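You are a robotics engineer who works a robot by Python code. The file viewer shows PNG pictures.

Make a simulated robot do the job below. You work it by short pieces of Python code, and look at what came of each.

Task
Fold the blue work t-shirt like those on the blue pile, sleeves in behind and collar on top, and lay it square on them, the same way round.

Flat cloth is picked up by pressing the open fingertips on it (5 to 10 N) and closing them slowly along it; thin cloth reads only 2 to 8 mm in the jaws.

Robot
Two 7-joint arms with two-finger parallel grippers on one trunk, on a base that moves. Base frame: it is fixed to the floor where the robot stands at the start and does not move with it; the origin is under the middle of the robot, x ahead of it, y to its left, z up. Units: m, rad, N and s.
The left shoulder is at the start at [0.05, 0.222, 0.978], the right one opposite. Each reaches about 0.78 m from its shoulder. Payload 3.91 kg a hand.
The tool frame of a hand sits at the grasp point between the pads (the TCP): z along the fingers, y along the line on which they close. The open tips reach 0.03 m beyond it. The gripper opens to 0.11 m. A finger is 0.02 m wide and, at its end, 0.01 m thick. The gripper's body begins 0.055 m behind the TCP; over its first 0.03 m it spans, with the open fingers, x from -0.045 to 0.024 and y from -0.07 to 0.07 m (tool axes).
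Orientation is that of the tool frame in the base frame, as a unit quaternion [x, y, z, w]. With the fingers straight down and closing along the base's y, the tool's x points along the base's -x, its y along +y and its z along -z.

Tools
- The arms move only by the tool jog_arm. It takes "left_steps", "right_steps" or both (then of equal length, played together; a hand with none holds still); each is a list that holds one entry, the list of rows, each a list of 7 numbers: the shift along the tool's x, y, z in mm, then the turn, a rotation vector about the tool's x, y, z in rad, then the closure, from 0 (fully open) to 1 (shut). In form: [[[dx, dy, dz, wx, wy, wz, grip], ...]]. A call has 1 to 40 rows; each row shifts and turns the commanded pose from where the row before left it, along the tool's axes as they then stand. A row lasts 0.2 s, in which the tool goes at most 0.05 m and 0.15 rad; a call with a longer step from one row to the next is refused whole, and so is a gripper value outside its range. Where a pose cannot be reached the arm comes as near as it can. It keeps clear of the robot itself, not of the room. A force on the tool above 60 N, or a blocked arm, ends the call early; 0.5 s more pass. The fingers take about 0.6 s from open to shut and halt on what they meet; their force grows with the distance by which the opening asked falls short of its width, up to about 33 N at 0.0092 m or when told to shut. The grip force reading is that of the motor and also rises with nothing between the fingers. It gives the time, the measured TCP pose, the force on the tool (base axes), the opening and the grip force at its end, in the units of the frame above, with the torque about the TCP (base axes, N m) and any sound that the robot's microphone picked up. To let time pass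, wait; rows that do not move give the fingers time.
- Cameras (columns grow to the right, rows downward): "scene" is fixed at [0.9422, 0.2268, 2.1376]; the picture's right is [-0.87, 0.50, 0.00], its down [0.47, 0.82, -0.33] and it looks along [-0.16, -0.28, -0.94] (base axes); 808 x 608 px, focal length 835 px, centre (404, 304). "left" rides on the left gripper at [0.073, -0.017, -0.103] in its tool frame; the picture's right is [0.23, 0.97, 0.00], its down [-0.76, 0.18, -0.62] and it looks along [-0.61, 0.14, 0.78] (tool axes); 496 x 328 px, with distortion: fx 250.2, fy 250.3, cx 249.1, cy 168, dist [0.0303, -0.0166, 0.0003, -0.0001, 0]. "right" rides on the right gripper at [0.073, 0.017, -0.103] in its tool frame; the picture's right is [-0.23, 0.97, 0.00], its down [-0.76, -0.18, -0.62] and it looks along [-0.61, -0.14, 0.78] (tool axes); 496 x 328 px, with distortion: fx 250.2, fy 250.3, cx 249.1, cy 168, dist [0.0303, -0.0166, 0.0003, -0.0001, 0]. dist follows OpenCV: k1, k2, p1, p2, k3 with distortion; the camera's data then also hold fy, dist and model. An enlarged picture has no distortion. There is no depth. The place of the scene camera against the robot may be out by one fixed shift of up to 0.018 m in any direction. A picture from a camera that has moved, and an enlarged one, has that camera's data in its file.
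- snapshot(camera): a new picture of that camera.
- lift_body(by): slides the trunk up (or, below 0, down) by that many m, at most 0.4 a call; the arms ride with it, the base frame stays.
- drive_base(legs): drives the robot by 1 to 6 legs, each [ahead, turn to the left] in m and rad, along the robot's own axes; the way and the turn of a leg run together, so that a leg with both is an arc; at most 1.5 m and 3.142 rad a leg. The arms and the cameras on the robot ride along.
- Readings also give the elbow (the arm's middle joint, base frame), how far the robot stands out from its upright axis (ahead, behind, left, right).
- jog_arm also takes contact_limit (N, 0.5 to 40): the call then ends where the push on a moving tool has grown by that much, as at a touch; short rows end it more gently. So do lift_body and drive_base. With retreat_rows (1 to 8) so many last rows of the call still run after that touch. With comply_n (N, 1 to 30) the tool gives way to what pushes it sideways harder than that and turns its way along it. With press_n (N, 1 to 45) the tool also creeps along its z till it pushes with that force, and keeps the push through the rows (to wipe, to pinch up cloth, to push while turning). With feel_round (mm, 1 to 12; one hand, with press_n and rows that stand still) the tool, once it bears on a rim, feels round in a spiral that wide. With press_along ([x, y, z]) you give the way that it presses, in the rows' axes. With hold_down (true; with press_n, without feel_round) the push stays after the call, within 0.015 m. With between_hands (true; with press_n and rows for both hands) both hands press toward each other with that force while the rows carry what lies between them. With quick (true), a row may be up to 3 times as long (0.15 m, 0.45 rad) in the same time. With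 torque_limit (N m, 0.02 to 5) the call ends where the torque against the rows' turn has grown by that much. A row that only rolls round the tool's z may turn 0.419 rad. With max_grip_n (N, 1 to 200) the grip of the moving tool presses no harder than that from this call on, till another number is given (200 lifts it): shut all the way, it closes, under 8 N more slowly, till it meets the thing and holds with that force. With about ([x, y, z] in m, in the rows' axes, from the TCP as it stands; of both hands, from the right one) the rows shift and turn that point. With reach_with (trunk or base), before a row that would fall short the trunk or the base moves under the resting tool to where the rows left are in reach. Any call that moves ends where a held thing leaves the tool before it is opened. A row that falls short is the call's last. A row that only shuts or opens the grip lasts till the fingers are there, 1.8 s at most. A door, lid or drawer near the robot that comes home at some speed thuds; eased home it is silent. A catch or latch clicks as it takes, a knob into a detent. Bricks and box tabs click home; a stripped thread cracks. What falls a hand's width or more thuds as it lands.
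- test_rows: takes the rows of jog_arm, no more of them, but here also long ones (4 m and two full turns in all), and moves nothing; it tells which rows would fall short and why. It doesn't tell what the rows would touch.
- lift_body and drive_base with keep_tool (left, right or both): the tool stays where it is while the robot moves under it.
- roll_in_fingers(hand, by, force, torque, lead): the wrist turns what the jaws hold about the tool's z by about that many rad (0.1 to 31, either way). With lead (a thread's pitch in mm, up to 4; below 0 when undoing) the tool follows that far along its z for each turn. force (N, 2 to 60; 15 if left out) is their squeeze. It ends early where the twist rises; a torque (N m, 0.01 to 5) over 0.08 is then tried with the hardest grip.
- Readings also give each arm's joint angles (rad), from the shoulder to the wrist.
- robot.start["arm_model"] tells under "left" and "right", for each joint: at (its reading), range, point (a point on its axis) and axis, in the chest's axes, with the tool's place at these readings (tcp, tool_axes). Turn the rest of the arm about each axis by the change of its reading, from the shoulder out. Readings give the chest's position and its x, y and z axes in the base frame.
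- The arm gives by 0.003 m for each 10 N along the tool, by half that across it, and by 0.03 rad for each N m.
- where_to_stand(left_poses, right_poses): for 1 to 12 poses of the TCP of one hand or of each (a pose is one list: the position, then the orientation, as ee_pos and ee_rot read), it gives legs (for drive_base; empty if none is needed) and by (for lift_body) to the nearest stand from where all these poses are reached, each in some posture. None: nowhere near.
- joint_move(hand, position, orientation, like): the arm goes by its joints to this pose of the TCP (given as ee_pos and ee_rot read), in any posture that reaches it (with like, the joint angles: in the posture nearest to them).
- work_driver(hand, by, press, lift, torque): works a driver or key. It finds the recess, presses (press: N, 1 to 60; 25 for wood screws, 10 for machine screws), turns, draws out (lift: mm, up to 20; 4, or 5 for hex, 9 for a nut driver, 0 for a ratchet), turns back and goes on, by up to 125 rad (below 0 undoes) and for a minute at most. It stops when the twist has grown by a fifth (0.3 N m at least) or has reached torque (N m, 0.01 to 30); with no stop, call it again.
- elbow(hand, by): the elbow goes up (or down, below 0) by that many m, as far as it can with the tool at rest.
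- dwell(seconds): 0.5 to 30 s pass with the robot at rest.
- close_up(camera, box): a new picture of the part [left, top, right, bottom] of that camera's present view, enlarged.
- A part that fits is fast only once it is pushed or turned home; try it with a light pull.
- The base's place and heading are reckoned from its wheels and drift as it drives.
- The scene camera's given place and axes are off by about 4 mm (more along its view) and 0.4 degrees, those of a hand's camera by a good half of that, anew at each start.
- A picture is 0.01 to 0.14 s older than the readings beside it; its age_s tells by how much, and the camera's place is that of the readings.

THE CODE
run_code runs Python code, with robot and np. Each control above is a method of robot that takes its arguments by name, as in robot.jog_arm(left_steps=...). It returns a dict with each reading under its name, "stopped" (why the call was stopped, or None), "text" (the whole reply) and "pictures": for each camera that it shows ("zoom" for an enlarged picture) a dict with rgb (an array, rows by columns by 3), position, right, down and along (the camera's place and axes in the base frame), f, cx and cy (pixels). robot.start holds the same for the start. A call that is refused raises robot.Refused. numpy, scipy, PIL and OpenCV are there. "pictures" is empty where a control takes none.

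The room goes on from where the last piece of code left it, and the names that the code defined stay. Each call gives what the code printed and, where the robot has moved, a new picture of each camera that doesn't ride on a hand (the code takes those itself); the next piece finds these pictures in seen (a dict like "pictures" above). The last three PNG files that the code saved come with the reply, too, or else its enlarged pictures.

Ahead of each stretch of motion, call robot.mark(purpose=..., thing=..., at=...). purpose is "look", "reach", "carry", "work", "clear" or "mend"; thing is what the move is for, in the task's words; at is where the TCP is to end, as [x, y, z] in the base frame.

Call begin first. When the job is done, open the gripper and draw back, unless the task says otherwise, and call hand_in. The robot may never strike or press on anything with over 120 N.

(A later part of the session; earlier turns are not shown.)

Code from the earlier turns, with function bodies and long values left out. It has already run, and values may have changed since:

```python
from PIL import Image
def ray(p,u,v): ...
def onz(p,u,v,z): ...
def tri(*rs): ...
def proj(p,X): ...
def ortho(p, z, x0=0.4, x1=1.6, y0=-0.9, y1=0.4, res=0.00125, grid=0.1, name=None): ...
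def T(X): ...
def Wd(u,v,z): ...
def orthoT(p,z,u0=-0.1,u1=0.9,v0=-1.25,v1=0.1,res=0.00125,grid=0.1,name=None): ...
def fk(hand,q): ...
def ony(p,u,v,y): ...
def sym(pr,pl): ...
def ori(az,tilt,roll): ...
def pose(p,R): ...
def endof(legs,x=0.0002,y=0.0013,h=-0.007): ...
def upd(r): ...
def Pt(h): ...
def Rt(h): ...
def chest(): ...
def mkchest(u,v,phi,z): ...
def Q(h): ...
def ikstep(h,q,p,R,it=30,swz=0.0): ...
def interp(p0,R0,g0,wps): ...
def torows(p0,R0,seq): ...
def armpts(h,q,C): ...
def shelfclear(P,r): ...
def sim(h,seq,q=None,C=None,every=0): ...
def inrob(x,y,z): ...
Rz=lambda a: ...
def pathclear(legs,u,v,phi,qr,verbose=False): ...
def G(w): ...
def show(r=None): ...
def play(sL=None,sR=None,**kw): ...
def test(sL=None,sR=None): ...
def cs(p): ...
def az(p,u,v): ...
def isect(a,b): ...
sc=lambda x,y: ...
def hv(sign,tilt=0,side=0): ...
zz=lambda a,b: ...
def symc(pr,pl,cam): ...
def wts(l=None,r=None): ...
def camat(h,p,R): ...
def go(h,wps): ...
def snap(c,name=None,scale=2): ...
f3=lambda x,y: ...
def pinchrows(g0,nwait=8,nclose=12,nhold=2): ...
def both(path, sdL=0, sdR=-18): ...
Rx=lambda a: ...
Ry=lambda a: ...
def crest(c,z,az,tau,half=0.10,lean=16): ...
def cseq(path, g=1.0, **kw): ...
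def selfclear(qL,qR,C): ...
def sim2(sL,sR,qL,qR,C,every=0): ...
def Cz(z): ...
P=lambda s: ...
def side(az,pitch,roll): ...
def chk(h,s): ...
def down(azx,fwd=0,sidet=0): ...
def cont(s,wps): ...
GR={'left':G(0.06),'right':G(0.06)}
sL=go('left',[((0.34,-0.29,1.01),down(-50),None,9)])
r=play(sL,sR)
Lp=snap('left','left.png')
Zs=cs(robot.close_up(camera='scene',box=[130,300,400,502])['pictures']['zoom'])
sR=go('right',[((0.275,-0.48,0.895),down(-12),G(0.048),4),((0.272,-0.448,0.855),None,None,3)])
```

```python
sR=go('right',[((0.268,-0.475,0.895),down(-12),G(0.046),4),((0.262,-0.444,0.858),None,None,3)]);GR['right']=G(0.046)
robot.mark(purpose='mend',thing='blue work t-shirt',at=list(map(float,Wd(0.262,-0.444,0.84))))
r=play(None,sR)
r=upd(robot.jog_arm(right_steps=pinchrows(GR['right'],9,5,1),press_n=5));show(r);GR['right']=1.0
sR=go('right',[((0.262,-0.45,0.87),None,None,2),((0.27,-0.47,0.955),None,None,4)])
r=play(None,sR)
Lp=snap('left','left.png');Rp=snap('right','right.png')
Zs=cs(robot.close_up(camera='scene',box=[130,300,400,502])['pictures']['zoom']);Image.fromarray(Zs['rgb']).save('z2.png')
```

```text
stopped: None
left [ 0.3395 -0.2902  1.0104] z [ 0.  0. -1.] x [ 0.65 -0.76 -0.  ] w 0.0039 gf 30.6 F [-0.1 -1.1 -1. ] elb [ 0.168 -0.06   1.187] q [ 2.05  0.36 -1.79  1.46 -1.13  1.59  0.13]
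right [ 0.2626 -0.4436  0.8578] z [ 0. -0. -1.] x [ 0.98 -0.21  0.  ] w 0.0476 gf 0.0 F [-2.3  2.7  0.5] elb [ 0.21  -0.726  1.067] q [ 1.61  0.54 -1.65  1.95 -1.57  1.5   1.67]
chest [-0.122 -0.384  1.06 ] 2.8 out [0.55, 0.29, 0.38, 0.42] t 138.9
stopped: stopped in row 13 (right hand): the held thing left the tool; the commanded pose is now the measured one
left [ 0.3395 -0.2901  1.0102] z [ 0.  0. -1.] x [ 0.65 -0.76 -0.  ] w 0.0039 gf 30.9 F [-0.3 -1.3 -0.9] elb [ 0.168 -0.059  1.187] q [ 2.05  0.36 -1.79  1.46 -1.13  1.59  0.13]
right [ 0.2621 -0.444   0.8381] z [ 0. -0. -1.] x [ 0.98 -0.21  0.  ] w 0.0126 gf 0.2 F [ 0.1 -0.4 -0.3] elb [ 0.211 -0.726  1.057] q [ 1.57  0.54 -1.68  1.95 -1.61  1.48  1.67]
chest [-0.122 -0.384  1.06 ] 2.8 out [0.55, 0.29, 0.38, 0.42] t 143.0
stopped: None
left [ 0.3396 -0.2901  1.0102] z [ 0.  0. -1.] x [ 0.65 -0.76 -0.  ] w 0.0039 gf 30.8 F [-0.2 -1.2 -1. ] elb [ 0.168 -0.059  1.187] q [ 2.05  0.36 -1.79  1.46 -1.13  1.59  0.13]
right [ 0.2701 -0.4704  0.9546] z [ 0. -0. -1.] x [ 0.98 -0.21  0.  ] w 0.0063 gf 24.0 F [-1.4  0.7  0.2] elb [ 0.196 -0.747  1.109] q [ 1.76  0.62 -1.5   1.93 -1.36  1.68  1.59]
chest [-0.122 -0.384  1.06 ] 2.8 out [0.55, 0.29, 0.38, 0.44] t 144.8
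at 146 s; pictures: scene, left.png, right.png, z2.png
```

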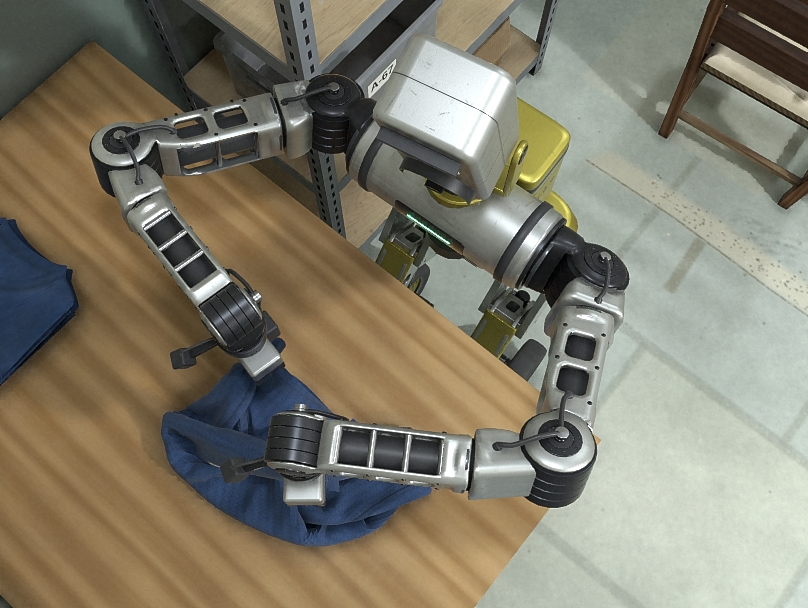

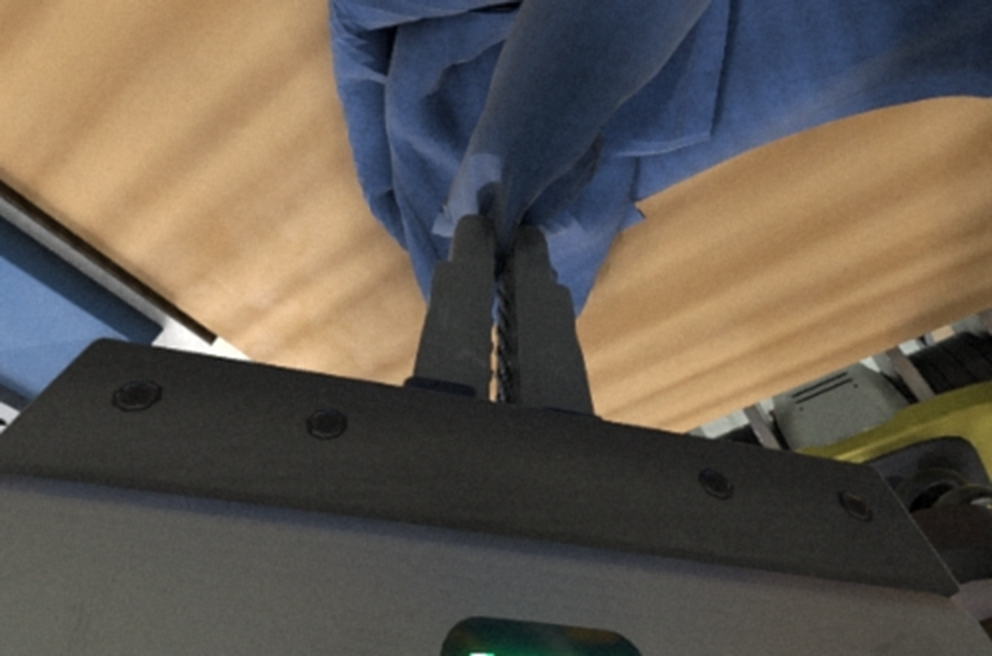

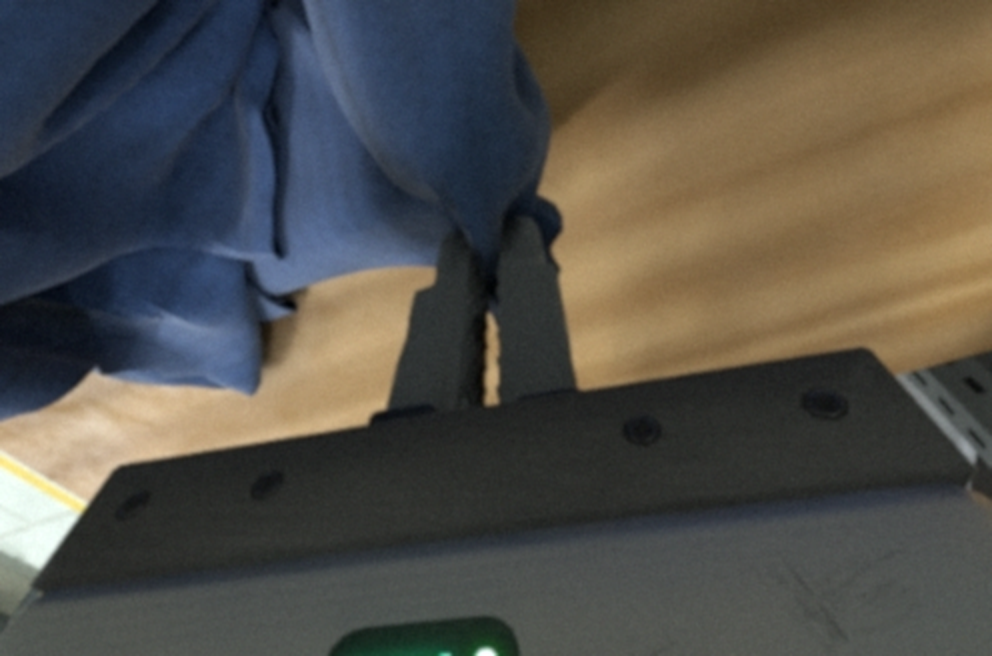

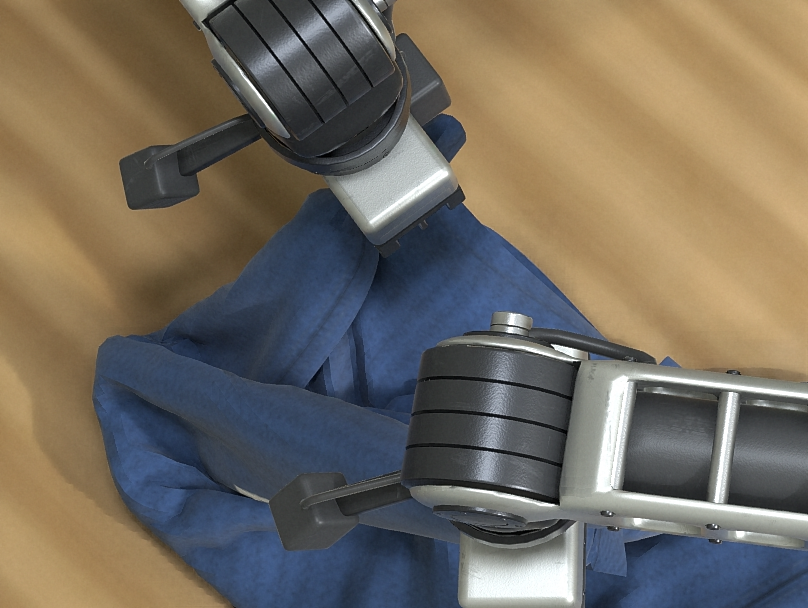

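```python
sR=go('right',[((0.265,-0.48,0.915),None,None,2),((0.33,-0.497,0.862),None,None,4),((0.365,-0.505,0.848),None,None,2),((0.365,-0.505,0.85),None,G(0.04),1),((0.365,-0.505,0.865),None,G(0.055),1),((0.35,-0.51,0.905),None,G(0.06),2),((0.31,-0.52,0.915),None,None,2)])
robot.mark(purpose='mend',thing='blue work t-shirt',at=list(map(float,Wd(0.31,-0.52,0.915))))
r=play(None,sR);GR['right']=G(0.06)
Lp=snap('left','left.png');Rp=snap('right','right.png')
Zs=cs(robot.close_up(camera='scene',box=[130,300,400,502])['pictures']['zoom']);Image.fromarray(Zs['rgb']).save('z2.png')
```

```text
stopped: None
left [ 0.3396 -0.29    1.0102] z [ 0.  0. -1.] x [ 0.65 -0.76 -0.  ] w 0.0039 gf 31.2 F [ 1.4 -1.2  0.3] elb [ 0.167 -0.059  1.186] q [ 2.05  0.36 -1.79  1.45 -1.13  1.59  0.13]
right [ 0.3105 -0.5203  0.9149] z [ 0.  0. -1.] x [ 0.98 -0.21  0.  ] w 0.0609 gf 0.0 F [-0.5  0.2 -0.2] elb [ 0.179 -0.778  1.087] q [ 1.69  0.74 -1.57  1.86 -1.46  1.63  1.38]
chest [-0.122 -0.384  1.058] 2.8 out [0.55, 0.29, 0.38, 0.47] t 149.5
at 150 s; pictures: scene, left.png, right.png, z2.png
```

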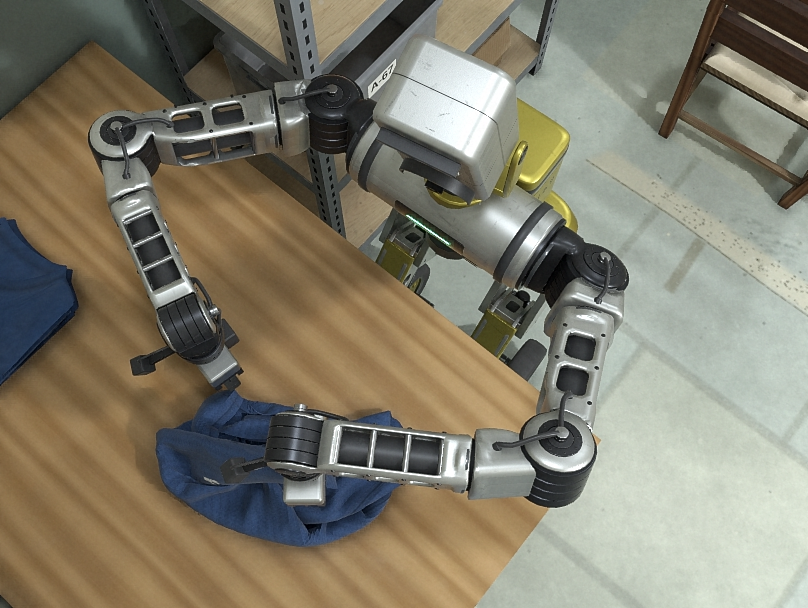

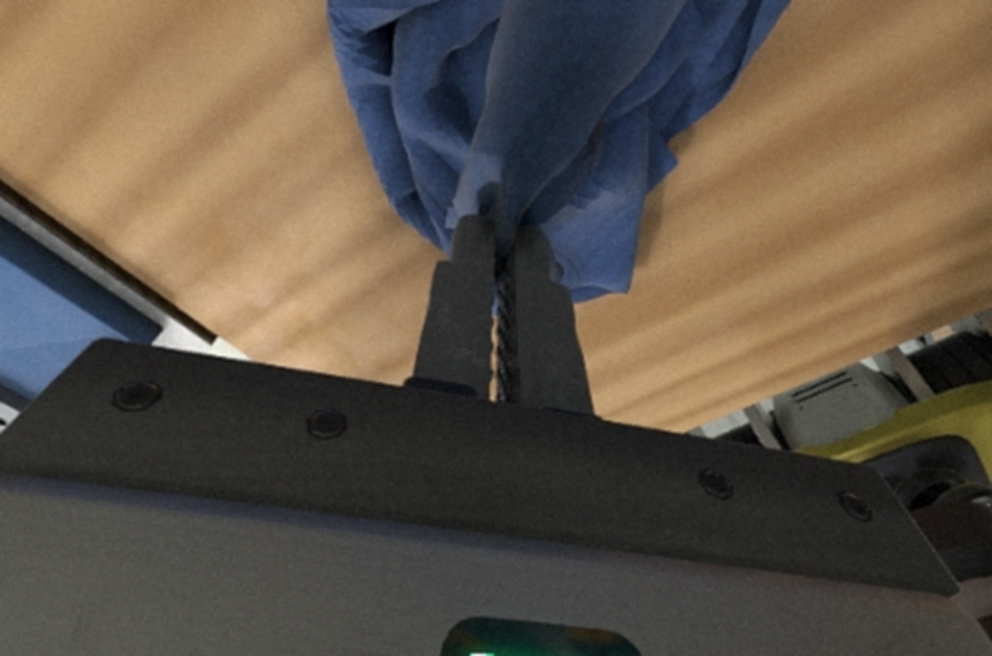

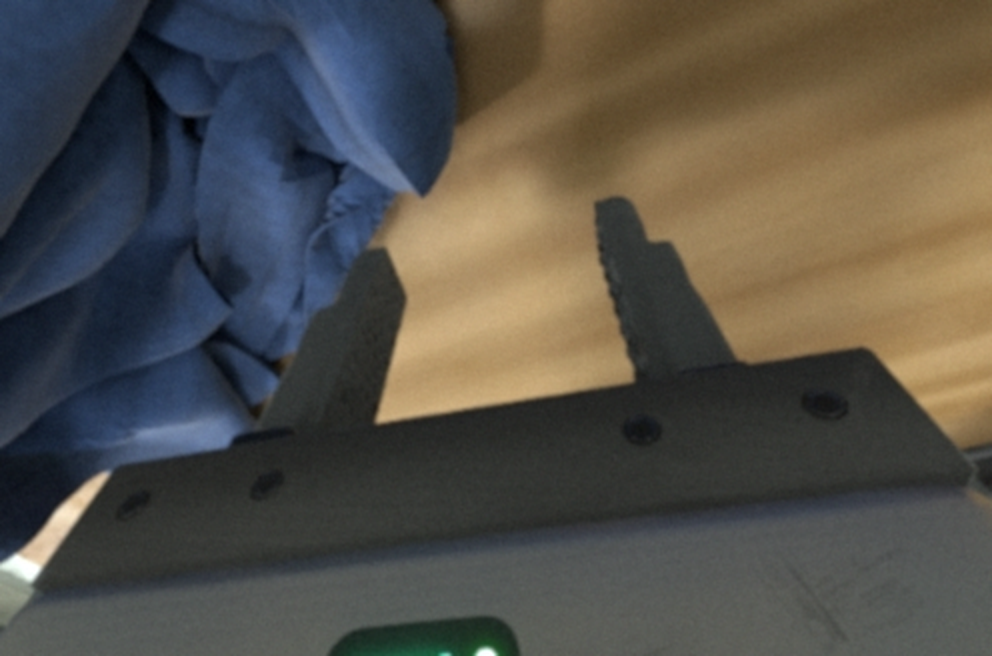

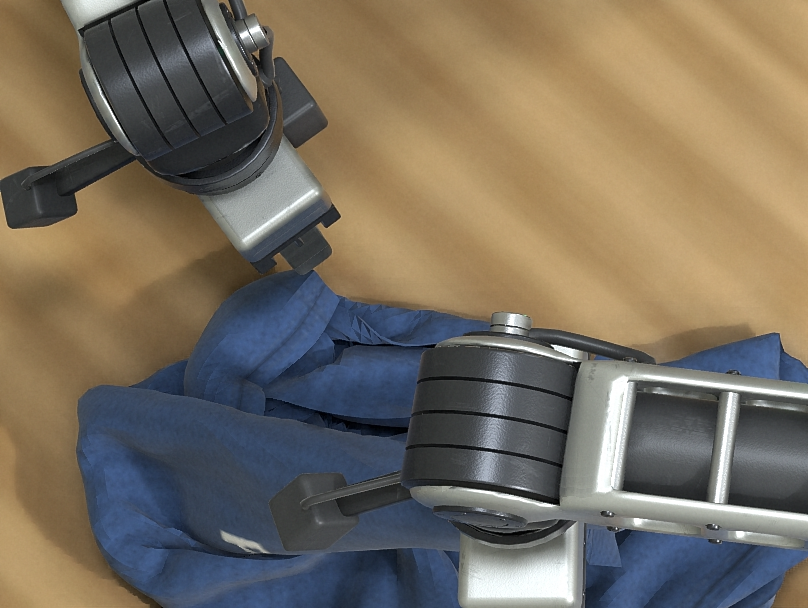

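```python
Zr=robot.close_up(camera='right',box=[50,0,290,200])['pictures']['zoom'];Image.fromarray(Zr['rgb']).resize((1488,984),Image.LANCZOS).save('z1.png')
Zs2=cs(robot.close_up(camera='scene',box=[170,365,305,466])['pictures']['zoom']);Image.fromarray(Zs2['rgb']).save('z2.png')
Zl=robot.close_up(camera='left',box=[230,0,430,160])['pictures']['zoom'];Image.fromarray(Zl['rgb']).resize((992,656),Image.LANCZOS).save('z3.png')
x,e=tri(ray(Rp,422/2,195/2),ray(Zs,313,272));print(T(x).round(3),np.round(e,4))
```

```text
[ 0.321 -0.494  0.837] [0.0003 0.0003]
at 150 s; pictures: z1.png, z2.png, z3.png
```

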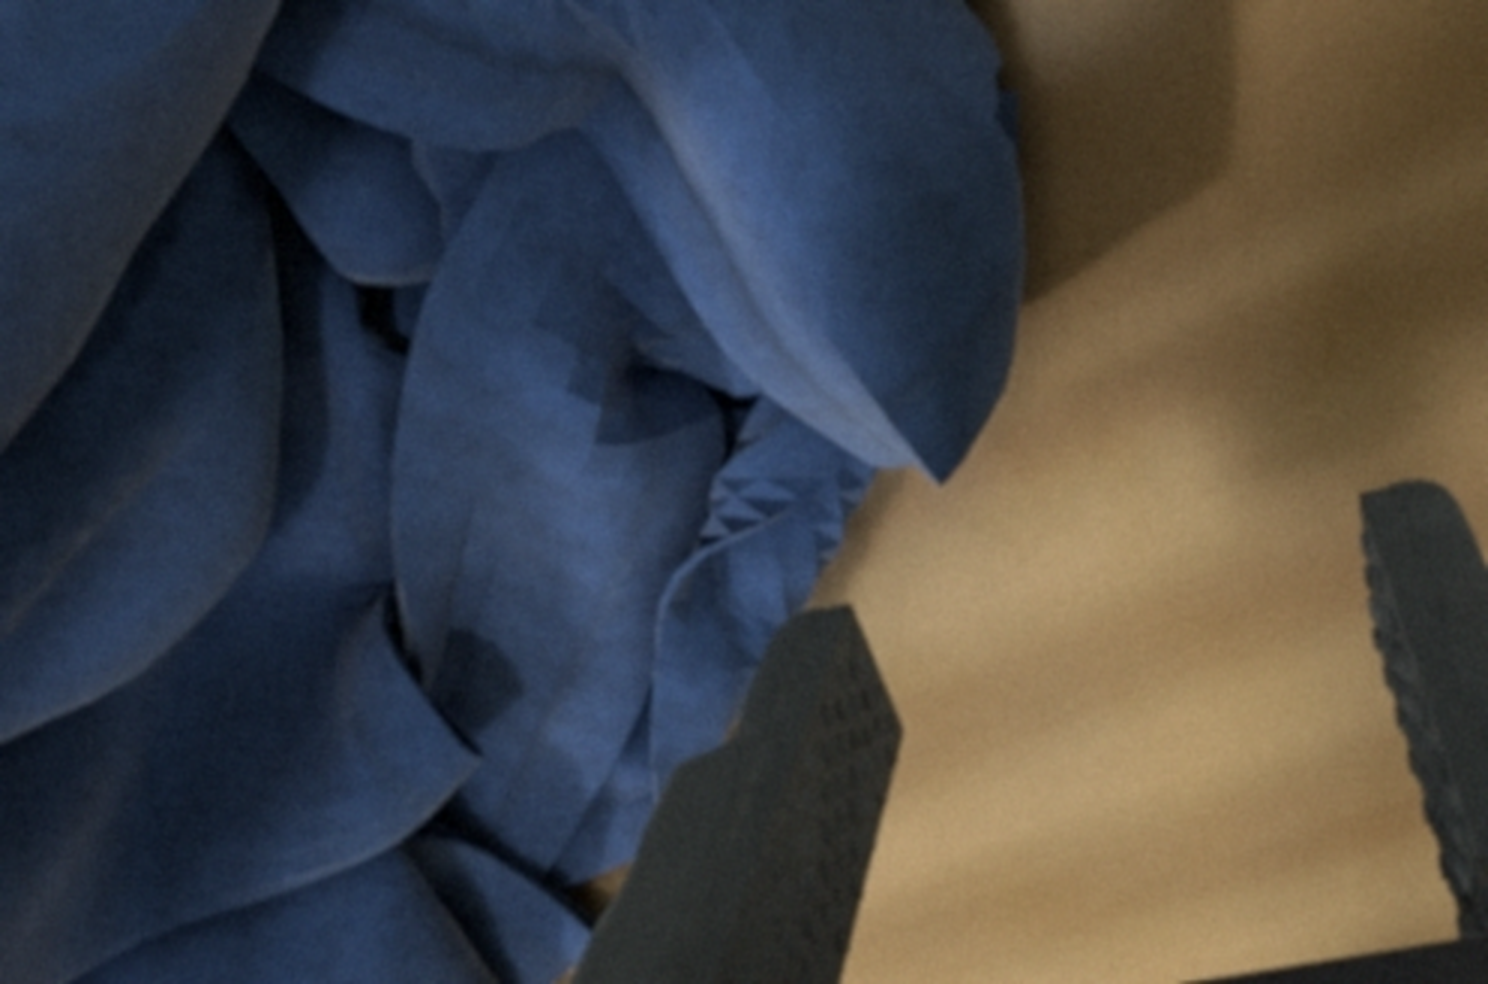

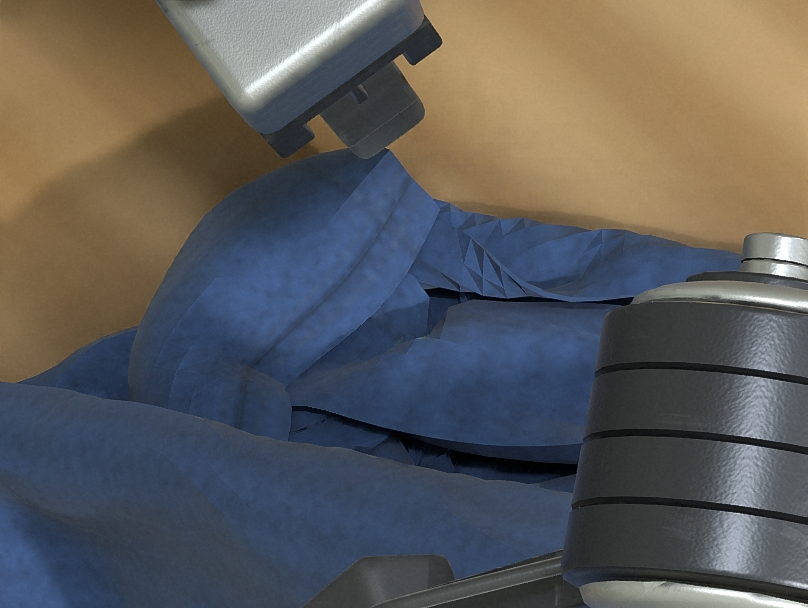

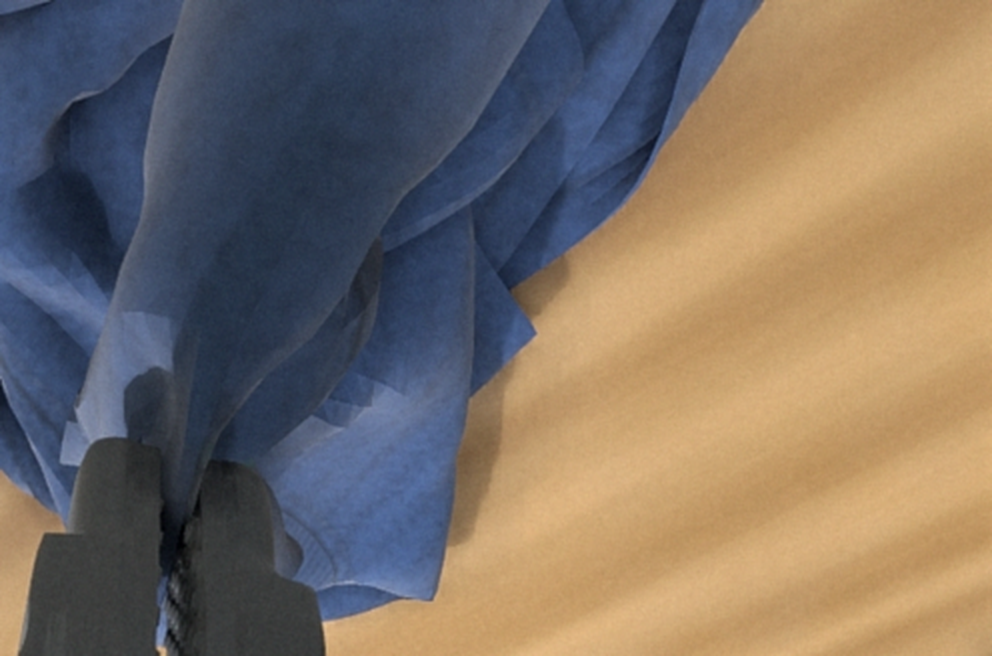

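```python
print([T(onz(Zs2,a,b,0.837)).round(3).tolist() for a,b in [(388,150),(437,202),(360,320),(290,385),(300,160),(230,195),(135,340),(350,220)]])
x,e=tri(ray(Zr,875/3,467/3),ray(Zs2,437,202));print(T(x).round(3),np.round(e,4))
```

```text
[[0.32, -0.494, 0.837], [0.322, -0.474, 0.837], [0.358, -0.468, 0.837], [0.382, -0.47, 0.837], [0.337, -0.51, 0.837], [0.356, -0.517, 0.837], [0.4, -0.509, 0.837], [0.34, -0.488, 0.837]]
[ 0.321 -0.479  0.82 ] [0.0004 0.0004]
at 150 s; pictures: none, as the robot has not moved
```

```python
sR=go('right',[((0.338,-0.492,0.885),down(-8),G(0.056),2),((0.341,-0.491,0.843),None,None,3),((0.341,-0.491,0.843),None,0.75,1),((0.341,-0.491,0.843),None,1.0,2),((0.335,-0.52,0.93),down(0),None,4)])
robot.mark(purpose='mend',thing='blue work t-shirt',at=list(map(float,Wd(0.341,-0.491,0.843))))
r=play(None,sR);GR['right']=1.0
Lp=snap('left','left.png');Rp=snap('right','right.png')
```

```text
stopped: None
left [ 0.3397 -0.2901  1.0101] z [ 0.  0. -1.] x [ 0.65 -0.76 -0.  ] w 0.0039 gf 30.8 F [-0.1 -0.3 -0.7] elb [ 0.168 -0.06   1.186] q [ 2.05  0.36 -1.79  1.45 -1.13  1.59  0.13]
right [ 0.335  -0.5191  0.9296] z [-0.   -0.01 -1.  ] x [ 1.  0. -0.] w 0.007 gf 11.2 F [-0.9  1.1  0. ] elb [ 0.187 -0.765  1.094] q [ 1.72  0.69 -1.57  1.74 -1.44  1.65  1.1 ]
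chest [-0.122 -0.384  1.059] 2.8 out [0.55, 0.29, 0.38, 0.46] t 158.5
at 159 s; pictures: scene, left.png, right.png
```

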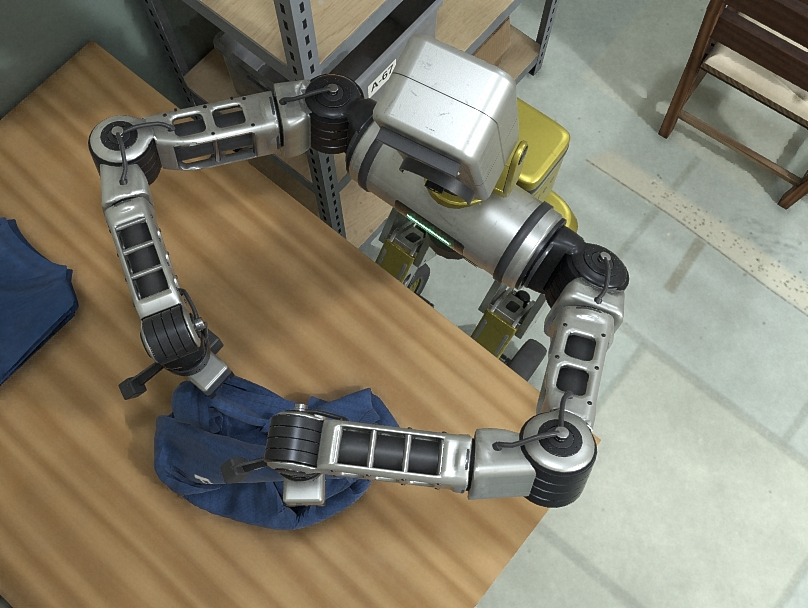

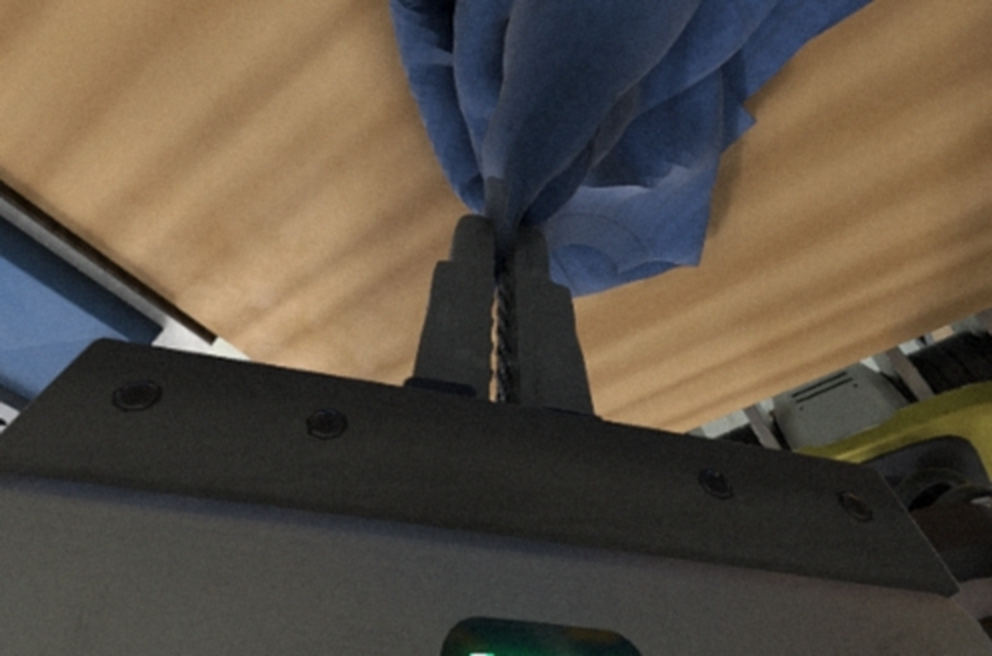

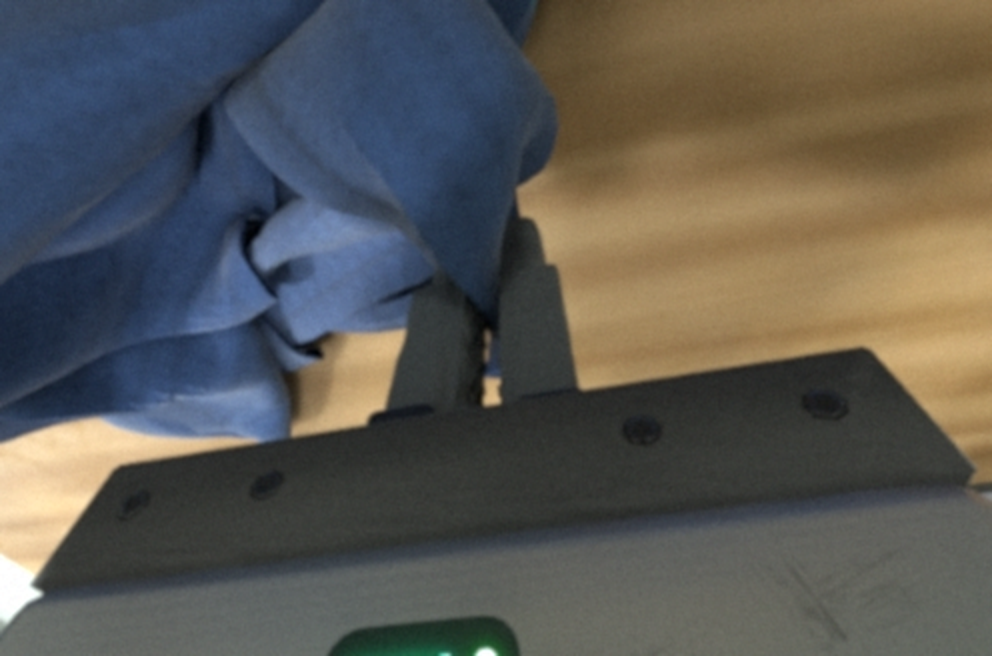

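```python
sL=go('left',[((0.36,-0.23,1.09),down(-62,8),None,5),((0.40,-0.135,1.19),down(-90,25),None,8)])
sR=go('right',[((0.35,-0.55,1.05),down(32,8),None,5),((0.40,-0.60,1.19),down(90,25),None,8)])
print(chk('left',sL),chk('right',sR));sim2(sL,sR,Q('left'),Q('right'),chest(),13);test(sL,sR)
robot.mark(purpose='mend',thing='blue work t-shirt',at=list(map(float,Wd(0.40,-0.60,1.365))))
r=play(sL,sR)
r=upd(robot.lift_body(by=0.175));show(r)
Lp=snap('left','left.png');Rp=snap('right','right.png')
Zs=cs(robot.close_up(camera='scene',box=[0,250,476,608])['pictures']['zoom']);Image.fromarray(Zs['rgb']).save('z2.png')
```

```text
(np.float64(20.4), np.float64(0.071), 13) (np.float64(25.0), np.float64(0.131), 13)
   12 [ 0.4   -0.135  1.19 ] q [ 2.27  0.6  -1.67  1.21 -1.37  1.68 -1.  ] elb [0.11 0.   1.22] err 0.000 0.00
   12 [ 0.4  -0.6   1.19] q [ 2.12  0.67 -1.36  1.32 -1.57  1.88 -0.87] elb [ 0.15 -0.76  1.19] err 0.000 0.00
L [0.    0.    0.431 0.194] R [0.    0.    0.065 0.194] arm-arm, arm-body [0.114 0.163]
test: every row is in reach
stopped: None
left [ 0.3998 -0.1345  1.1902] z [ 0.42  0.   -0.91] x [ 0. -1.  0.] w 0.0037 gf 31.1 F [ 3.2 -0.2  0.2] elb [0.108 0.002 1.221] q [ 2.26  0.6  -1.65  1.21 -1.38  1.7  -1.  ]
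right [ 0.3991 -0.6014  1.1898] z [ 0.43  0.   -0.9 ] x [0. 1. 0.] w 0.0065 gf 10.0 F [0.6 1.8 1.4] elb [ 0.144 -0.767  1.201] q [ 2.19  0.69 -1.48  1.34 -1.5   1.81 -0.87]
chest [-0.122 -0.384  1.059] 2.8 out [0.56, 0.29, 0.44, 0.46] t 162.7
stopped: None
left [ 0.4001 -0.1346  1.3639] z [ 0.42  0.   -0.91] x [ 0. -1. -0.] w 0.0037 gf 30.5 F [-0.6  0.4 -2.5] elb [0.107 0.002 1.398] q [ 2.26  0.6  -1.67  1.22 -1.37  1.68 -1.  ]
right [ 0.3993 -0.6018  1.3642] z [ 0.43  0.   -0.9 ] x [0. 1. 0.] w 0.0065 gf 9.5 F [-0.6  1.   0.3] elb [ 0.143 -0.768  1.377] q [ 2.19  0.69 -1.48  1.34 -1.5   1.81 -0.86]
chest [-0.122 -0.384  1.236] 2.8 out [0.56, 0.29, 0.44, 0.46] t 165.4
at 167 s; pictures: scene, left.png, right.png, z2.png
```

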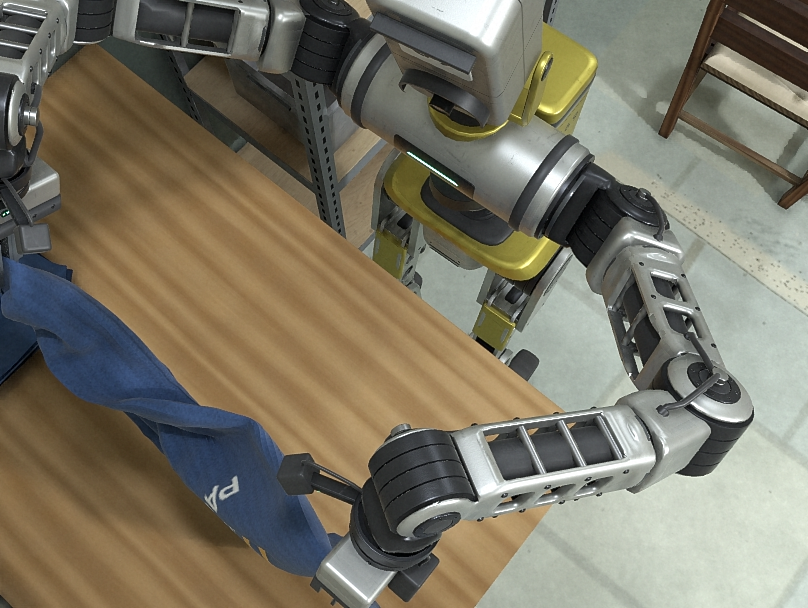

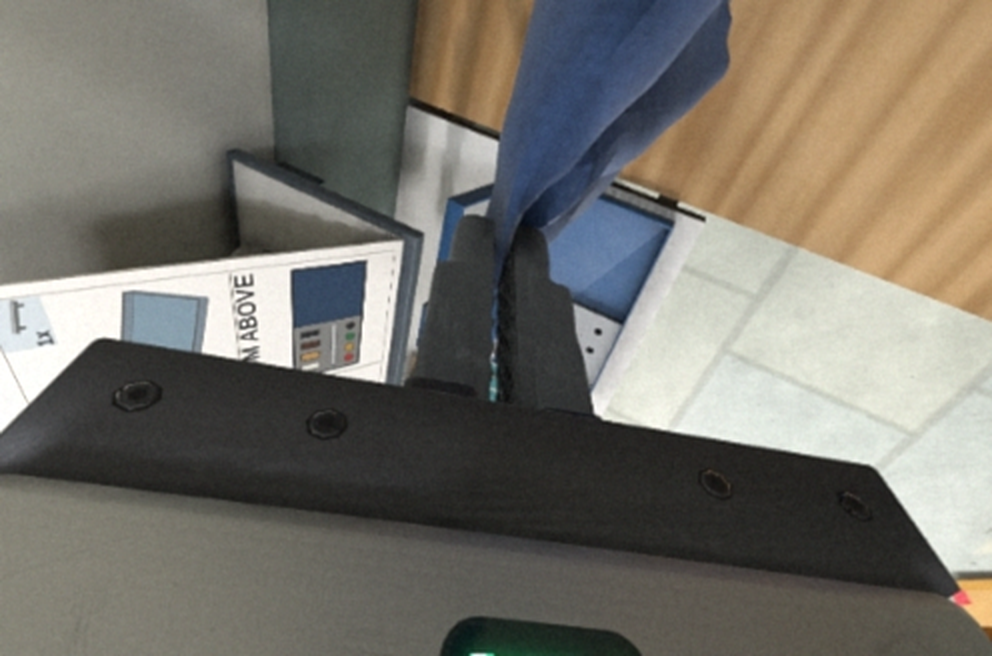

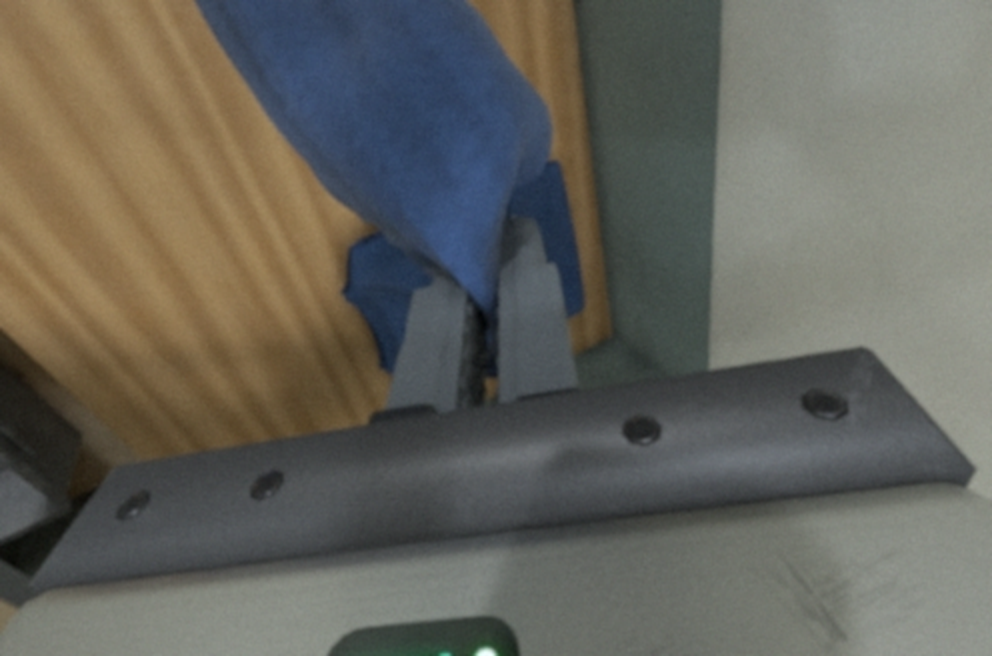

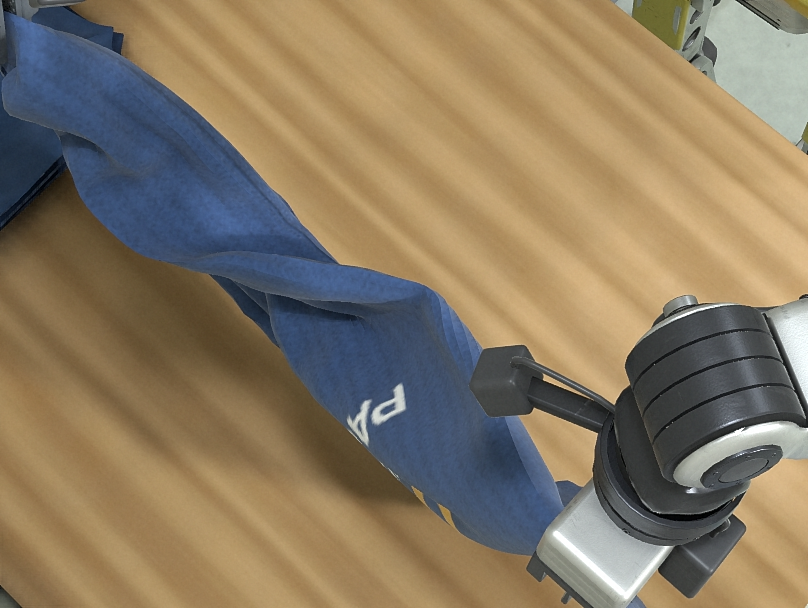

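```python
sL=go('left',[((0.43,-0.122,1.365),down(-90,30),None,5)])
sR=go('right',[((0.43,-0.652,1.365),down(90,30),None,5)])
robot.mark(purpose='mend',thing='blue work t-shirt',at=list(map(float,Wd(0.43,-0.652,1.365))))
r=play(sL,sR,contact_limit=6)
Lp=snap('left','left.png');Rp=snap('right','right.png')
Zs=cs(robot.close_up(camera='scene',box=[0,250,476,608])['pictures']['zoom']);Image.fromarray(Zs['rgb']).save('z2.png')
```

```text
stopped: None
left [ 0.4292 -0.1224  1.3661] z [ 0.51 -0.   -0.86] x [-0. -1.  0.] w 0.0037 gf 31.0 F [-1.2 -0.4 -1.2] elb [0.112 0.003 1.393] q [ 2.24  0.6  -1.66  1.16 -1.44  1.58 -1.05]
right [ 0.4291 -0.6522  1.3653] z [ 0.5   0.01 -0.87] x [-0.  1.  0.] w 0.0065 gf 9.7 F [1.3 0.8 1.6] elb [ 0.137 -0.784  1.365] q [ 2.16  0.76 -1.48  1.27 -1.58  1.72 -1.02]
chest [-0.122 -0.384  1.236] 2.8 out [0.59, 0.29, 0.44, 0.48] t 169.5
at 170 s; pictures: scene, left.png, right.png, z2.png
```

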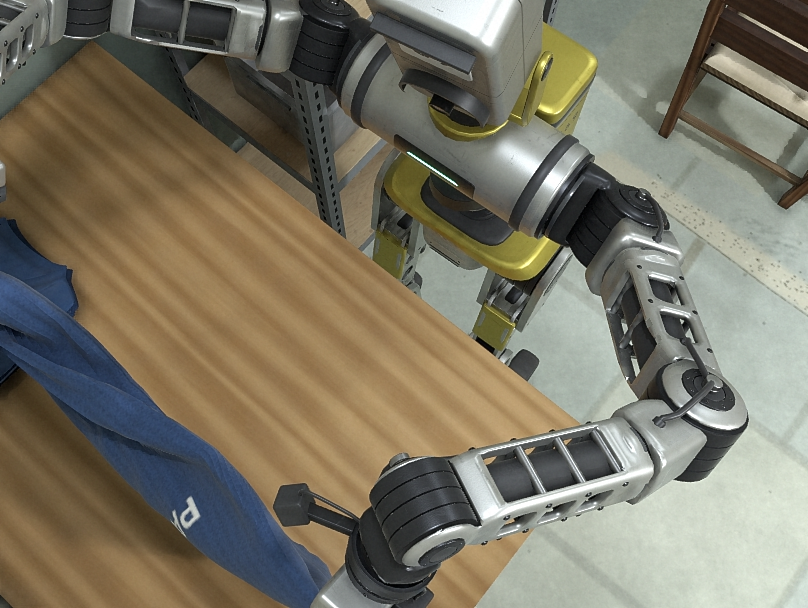

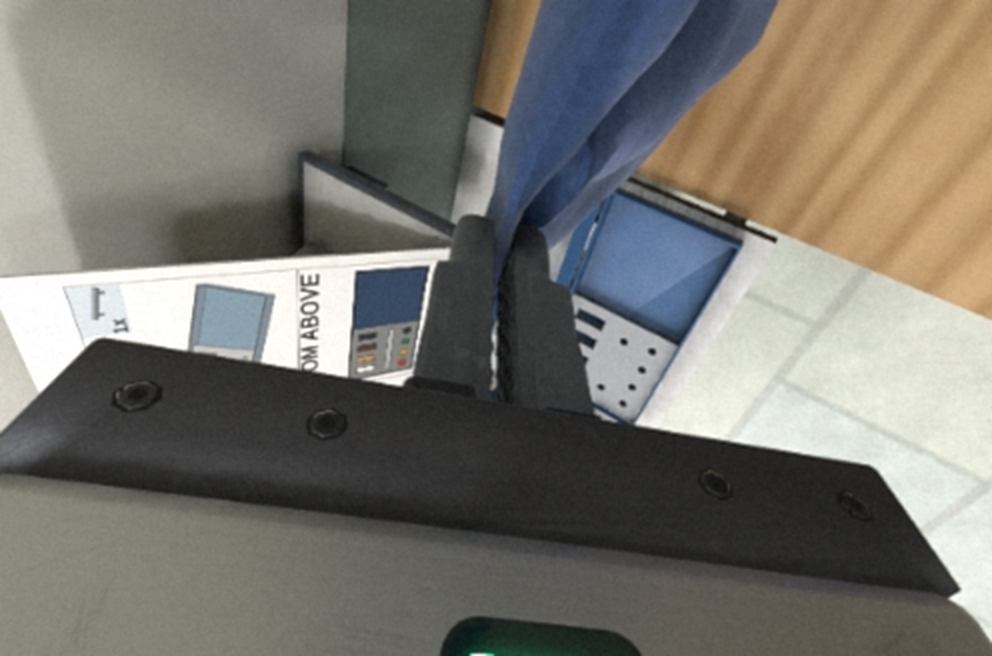

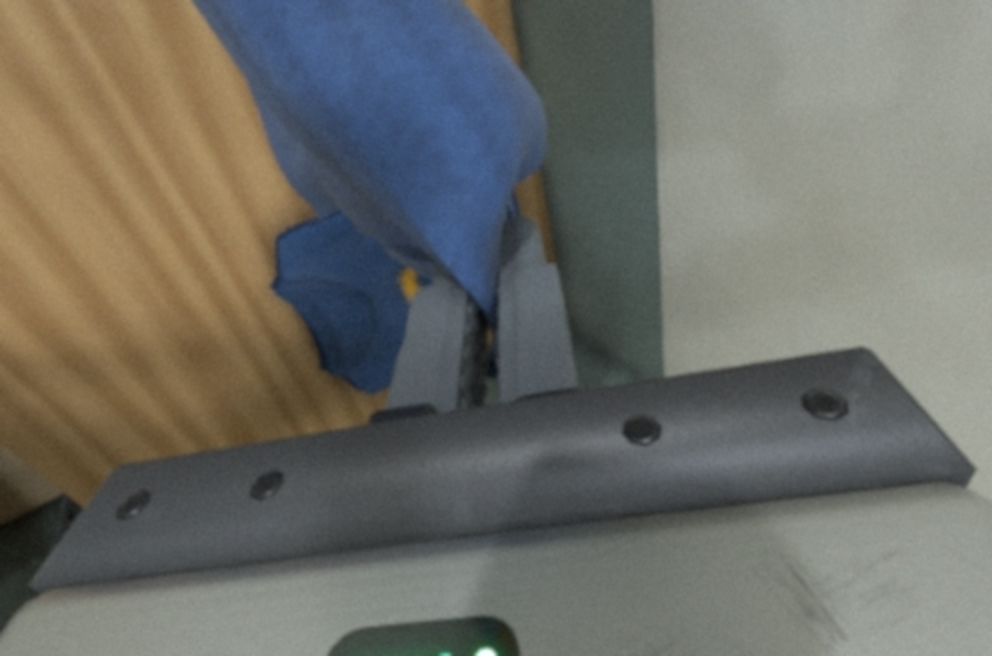

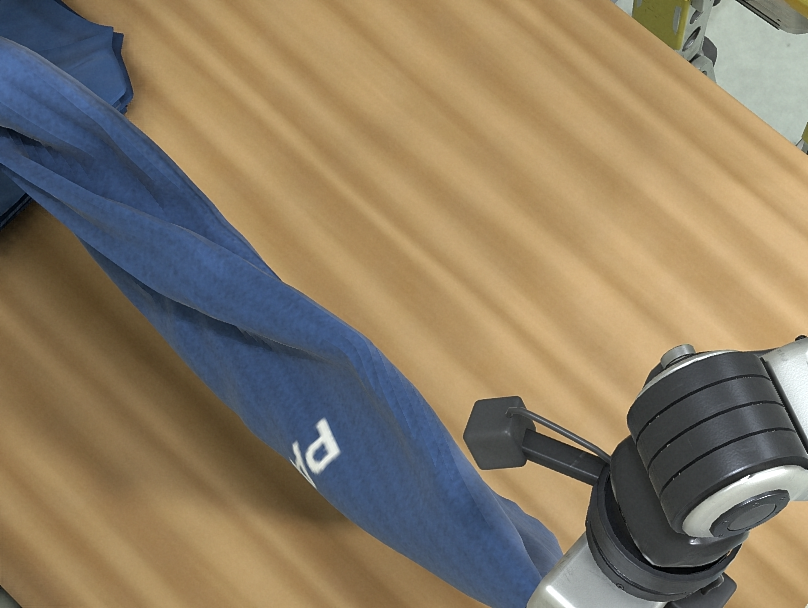

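```python
sL=go('left',[((0.43,-0.12,1.367),None,None,6)])
sR=go('right',[((0.43,-0.695,1.367),None,None,6)])
robot.mark(purpose='mend',thing='blue work t-shirt',at=list(map(float,Wd(0.43,-0.695,1.367))))
r=play(sL,sR,contact_limit=5)
Lp=snap('left','left.png');Rp=snap('right','right.png')
Zs=cs(robot.close_up(camera='scene',box=[0,250,476,608])['pictures']['zoom']);Image.fromarray(Zs['rgb']).save('z2.png')
```

```text
stopped: None
left [ 0.43   -0.1202  1.3669] z [ 0.51 -0.   -0.86] x [-0. -1.  0.] w 0.0037 gf 30.5 F [ 1.1 -0.3 -2. ] elb [0.112 0.003 1.392] q [ 2.24  0.6  -1.66  1.16 -1.44  1.59 -1.06]
right [ 0.4304 -0.6949  1.3673] z [ 0.5   0.01 -0.87] x [-0.  1.  0.] w 0.0065 gf 10.2 F [-0.4  1.8 -0.5] elb [ 0.128 -0.798  1.359] q [ 2.17  0.82 -1.48  1.22 -1.59  1.73 -1.13]
chest [-0.122 -0.384  1.236] 2.8 out [0.59, 0.29, 0.44, 0.49] t 172.5
at 174 s; pictures: scene, left.png, right.png, z2.png
```

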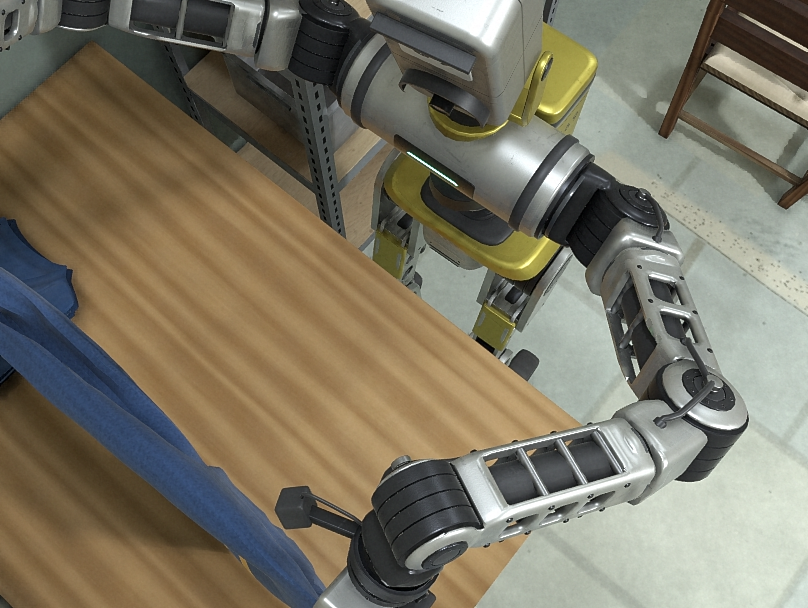

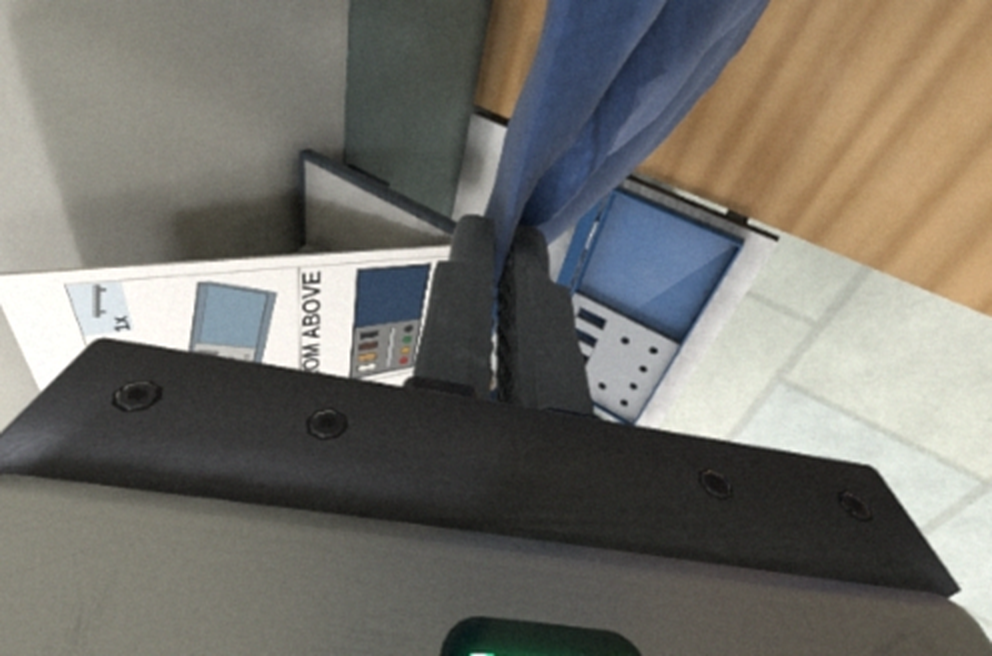

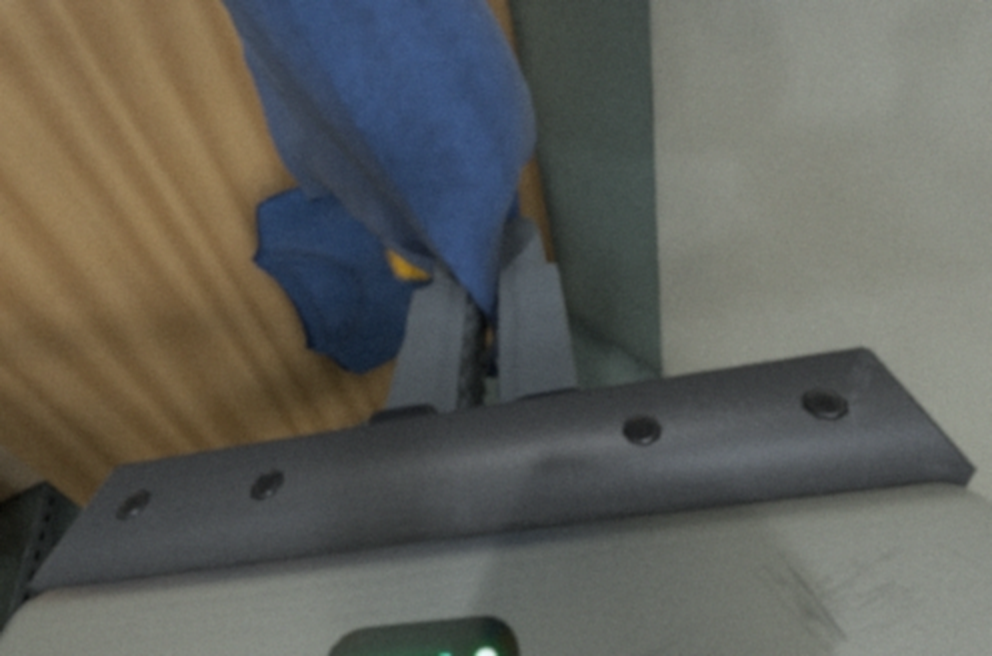

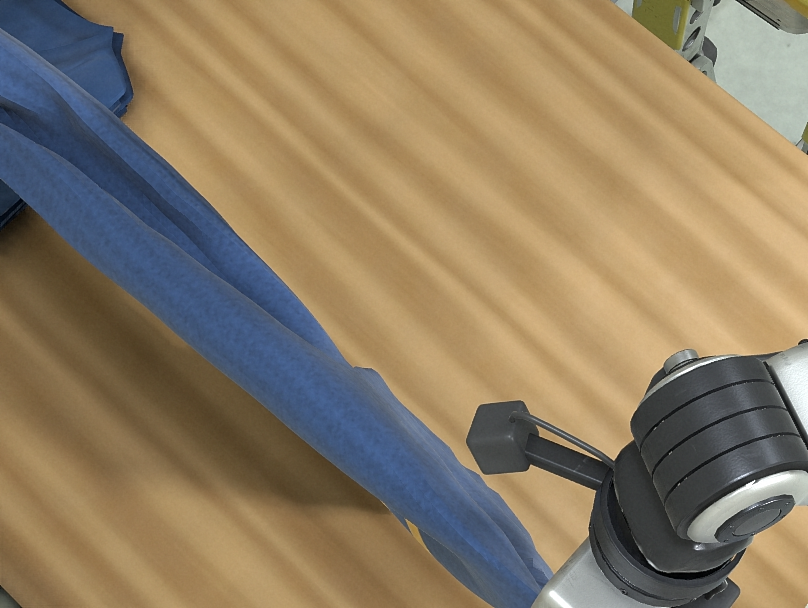

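```python
import inspect
p=snap('scene','s.png')
```

```text
at 174 s; pictures: s.png
```

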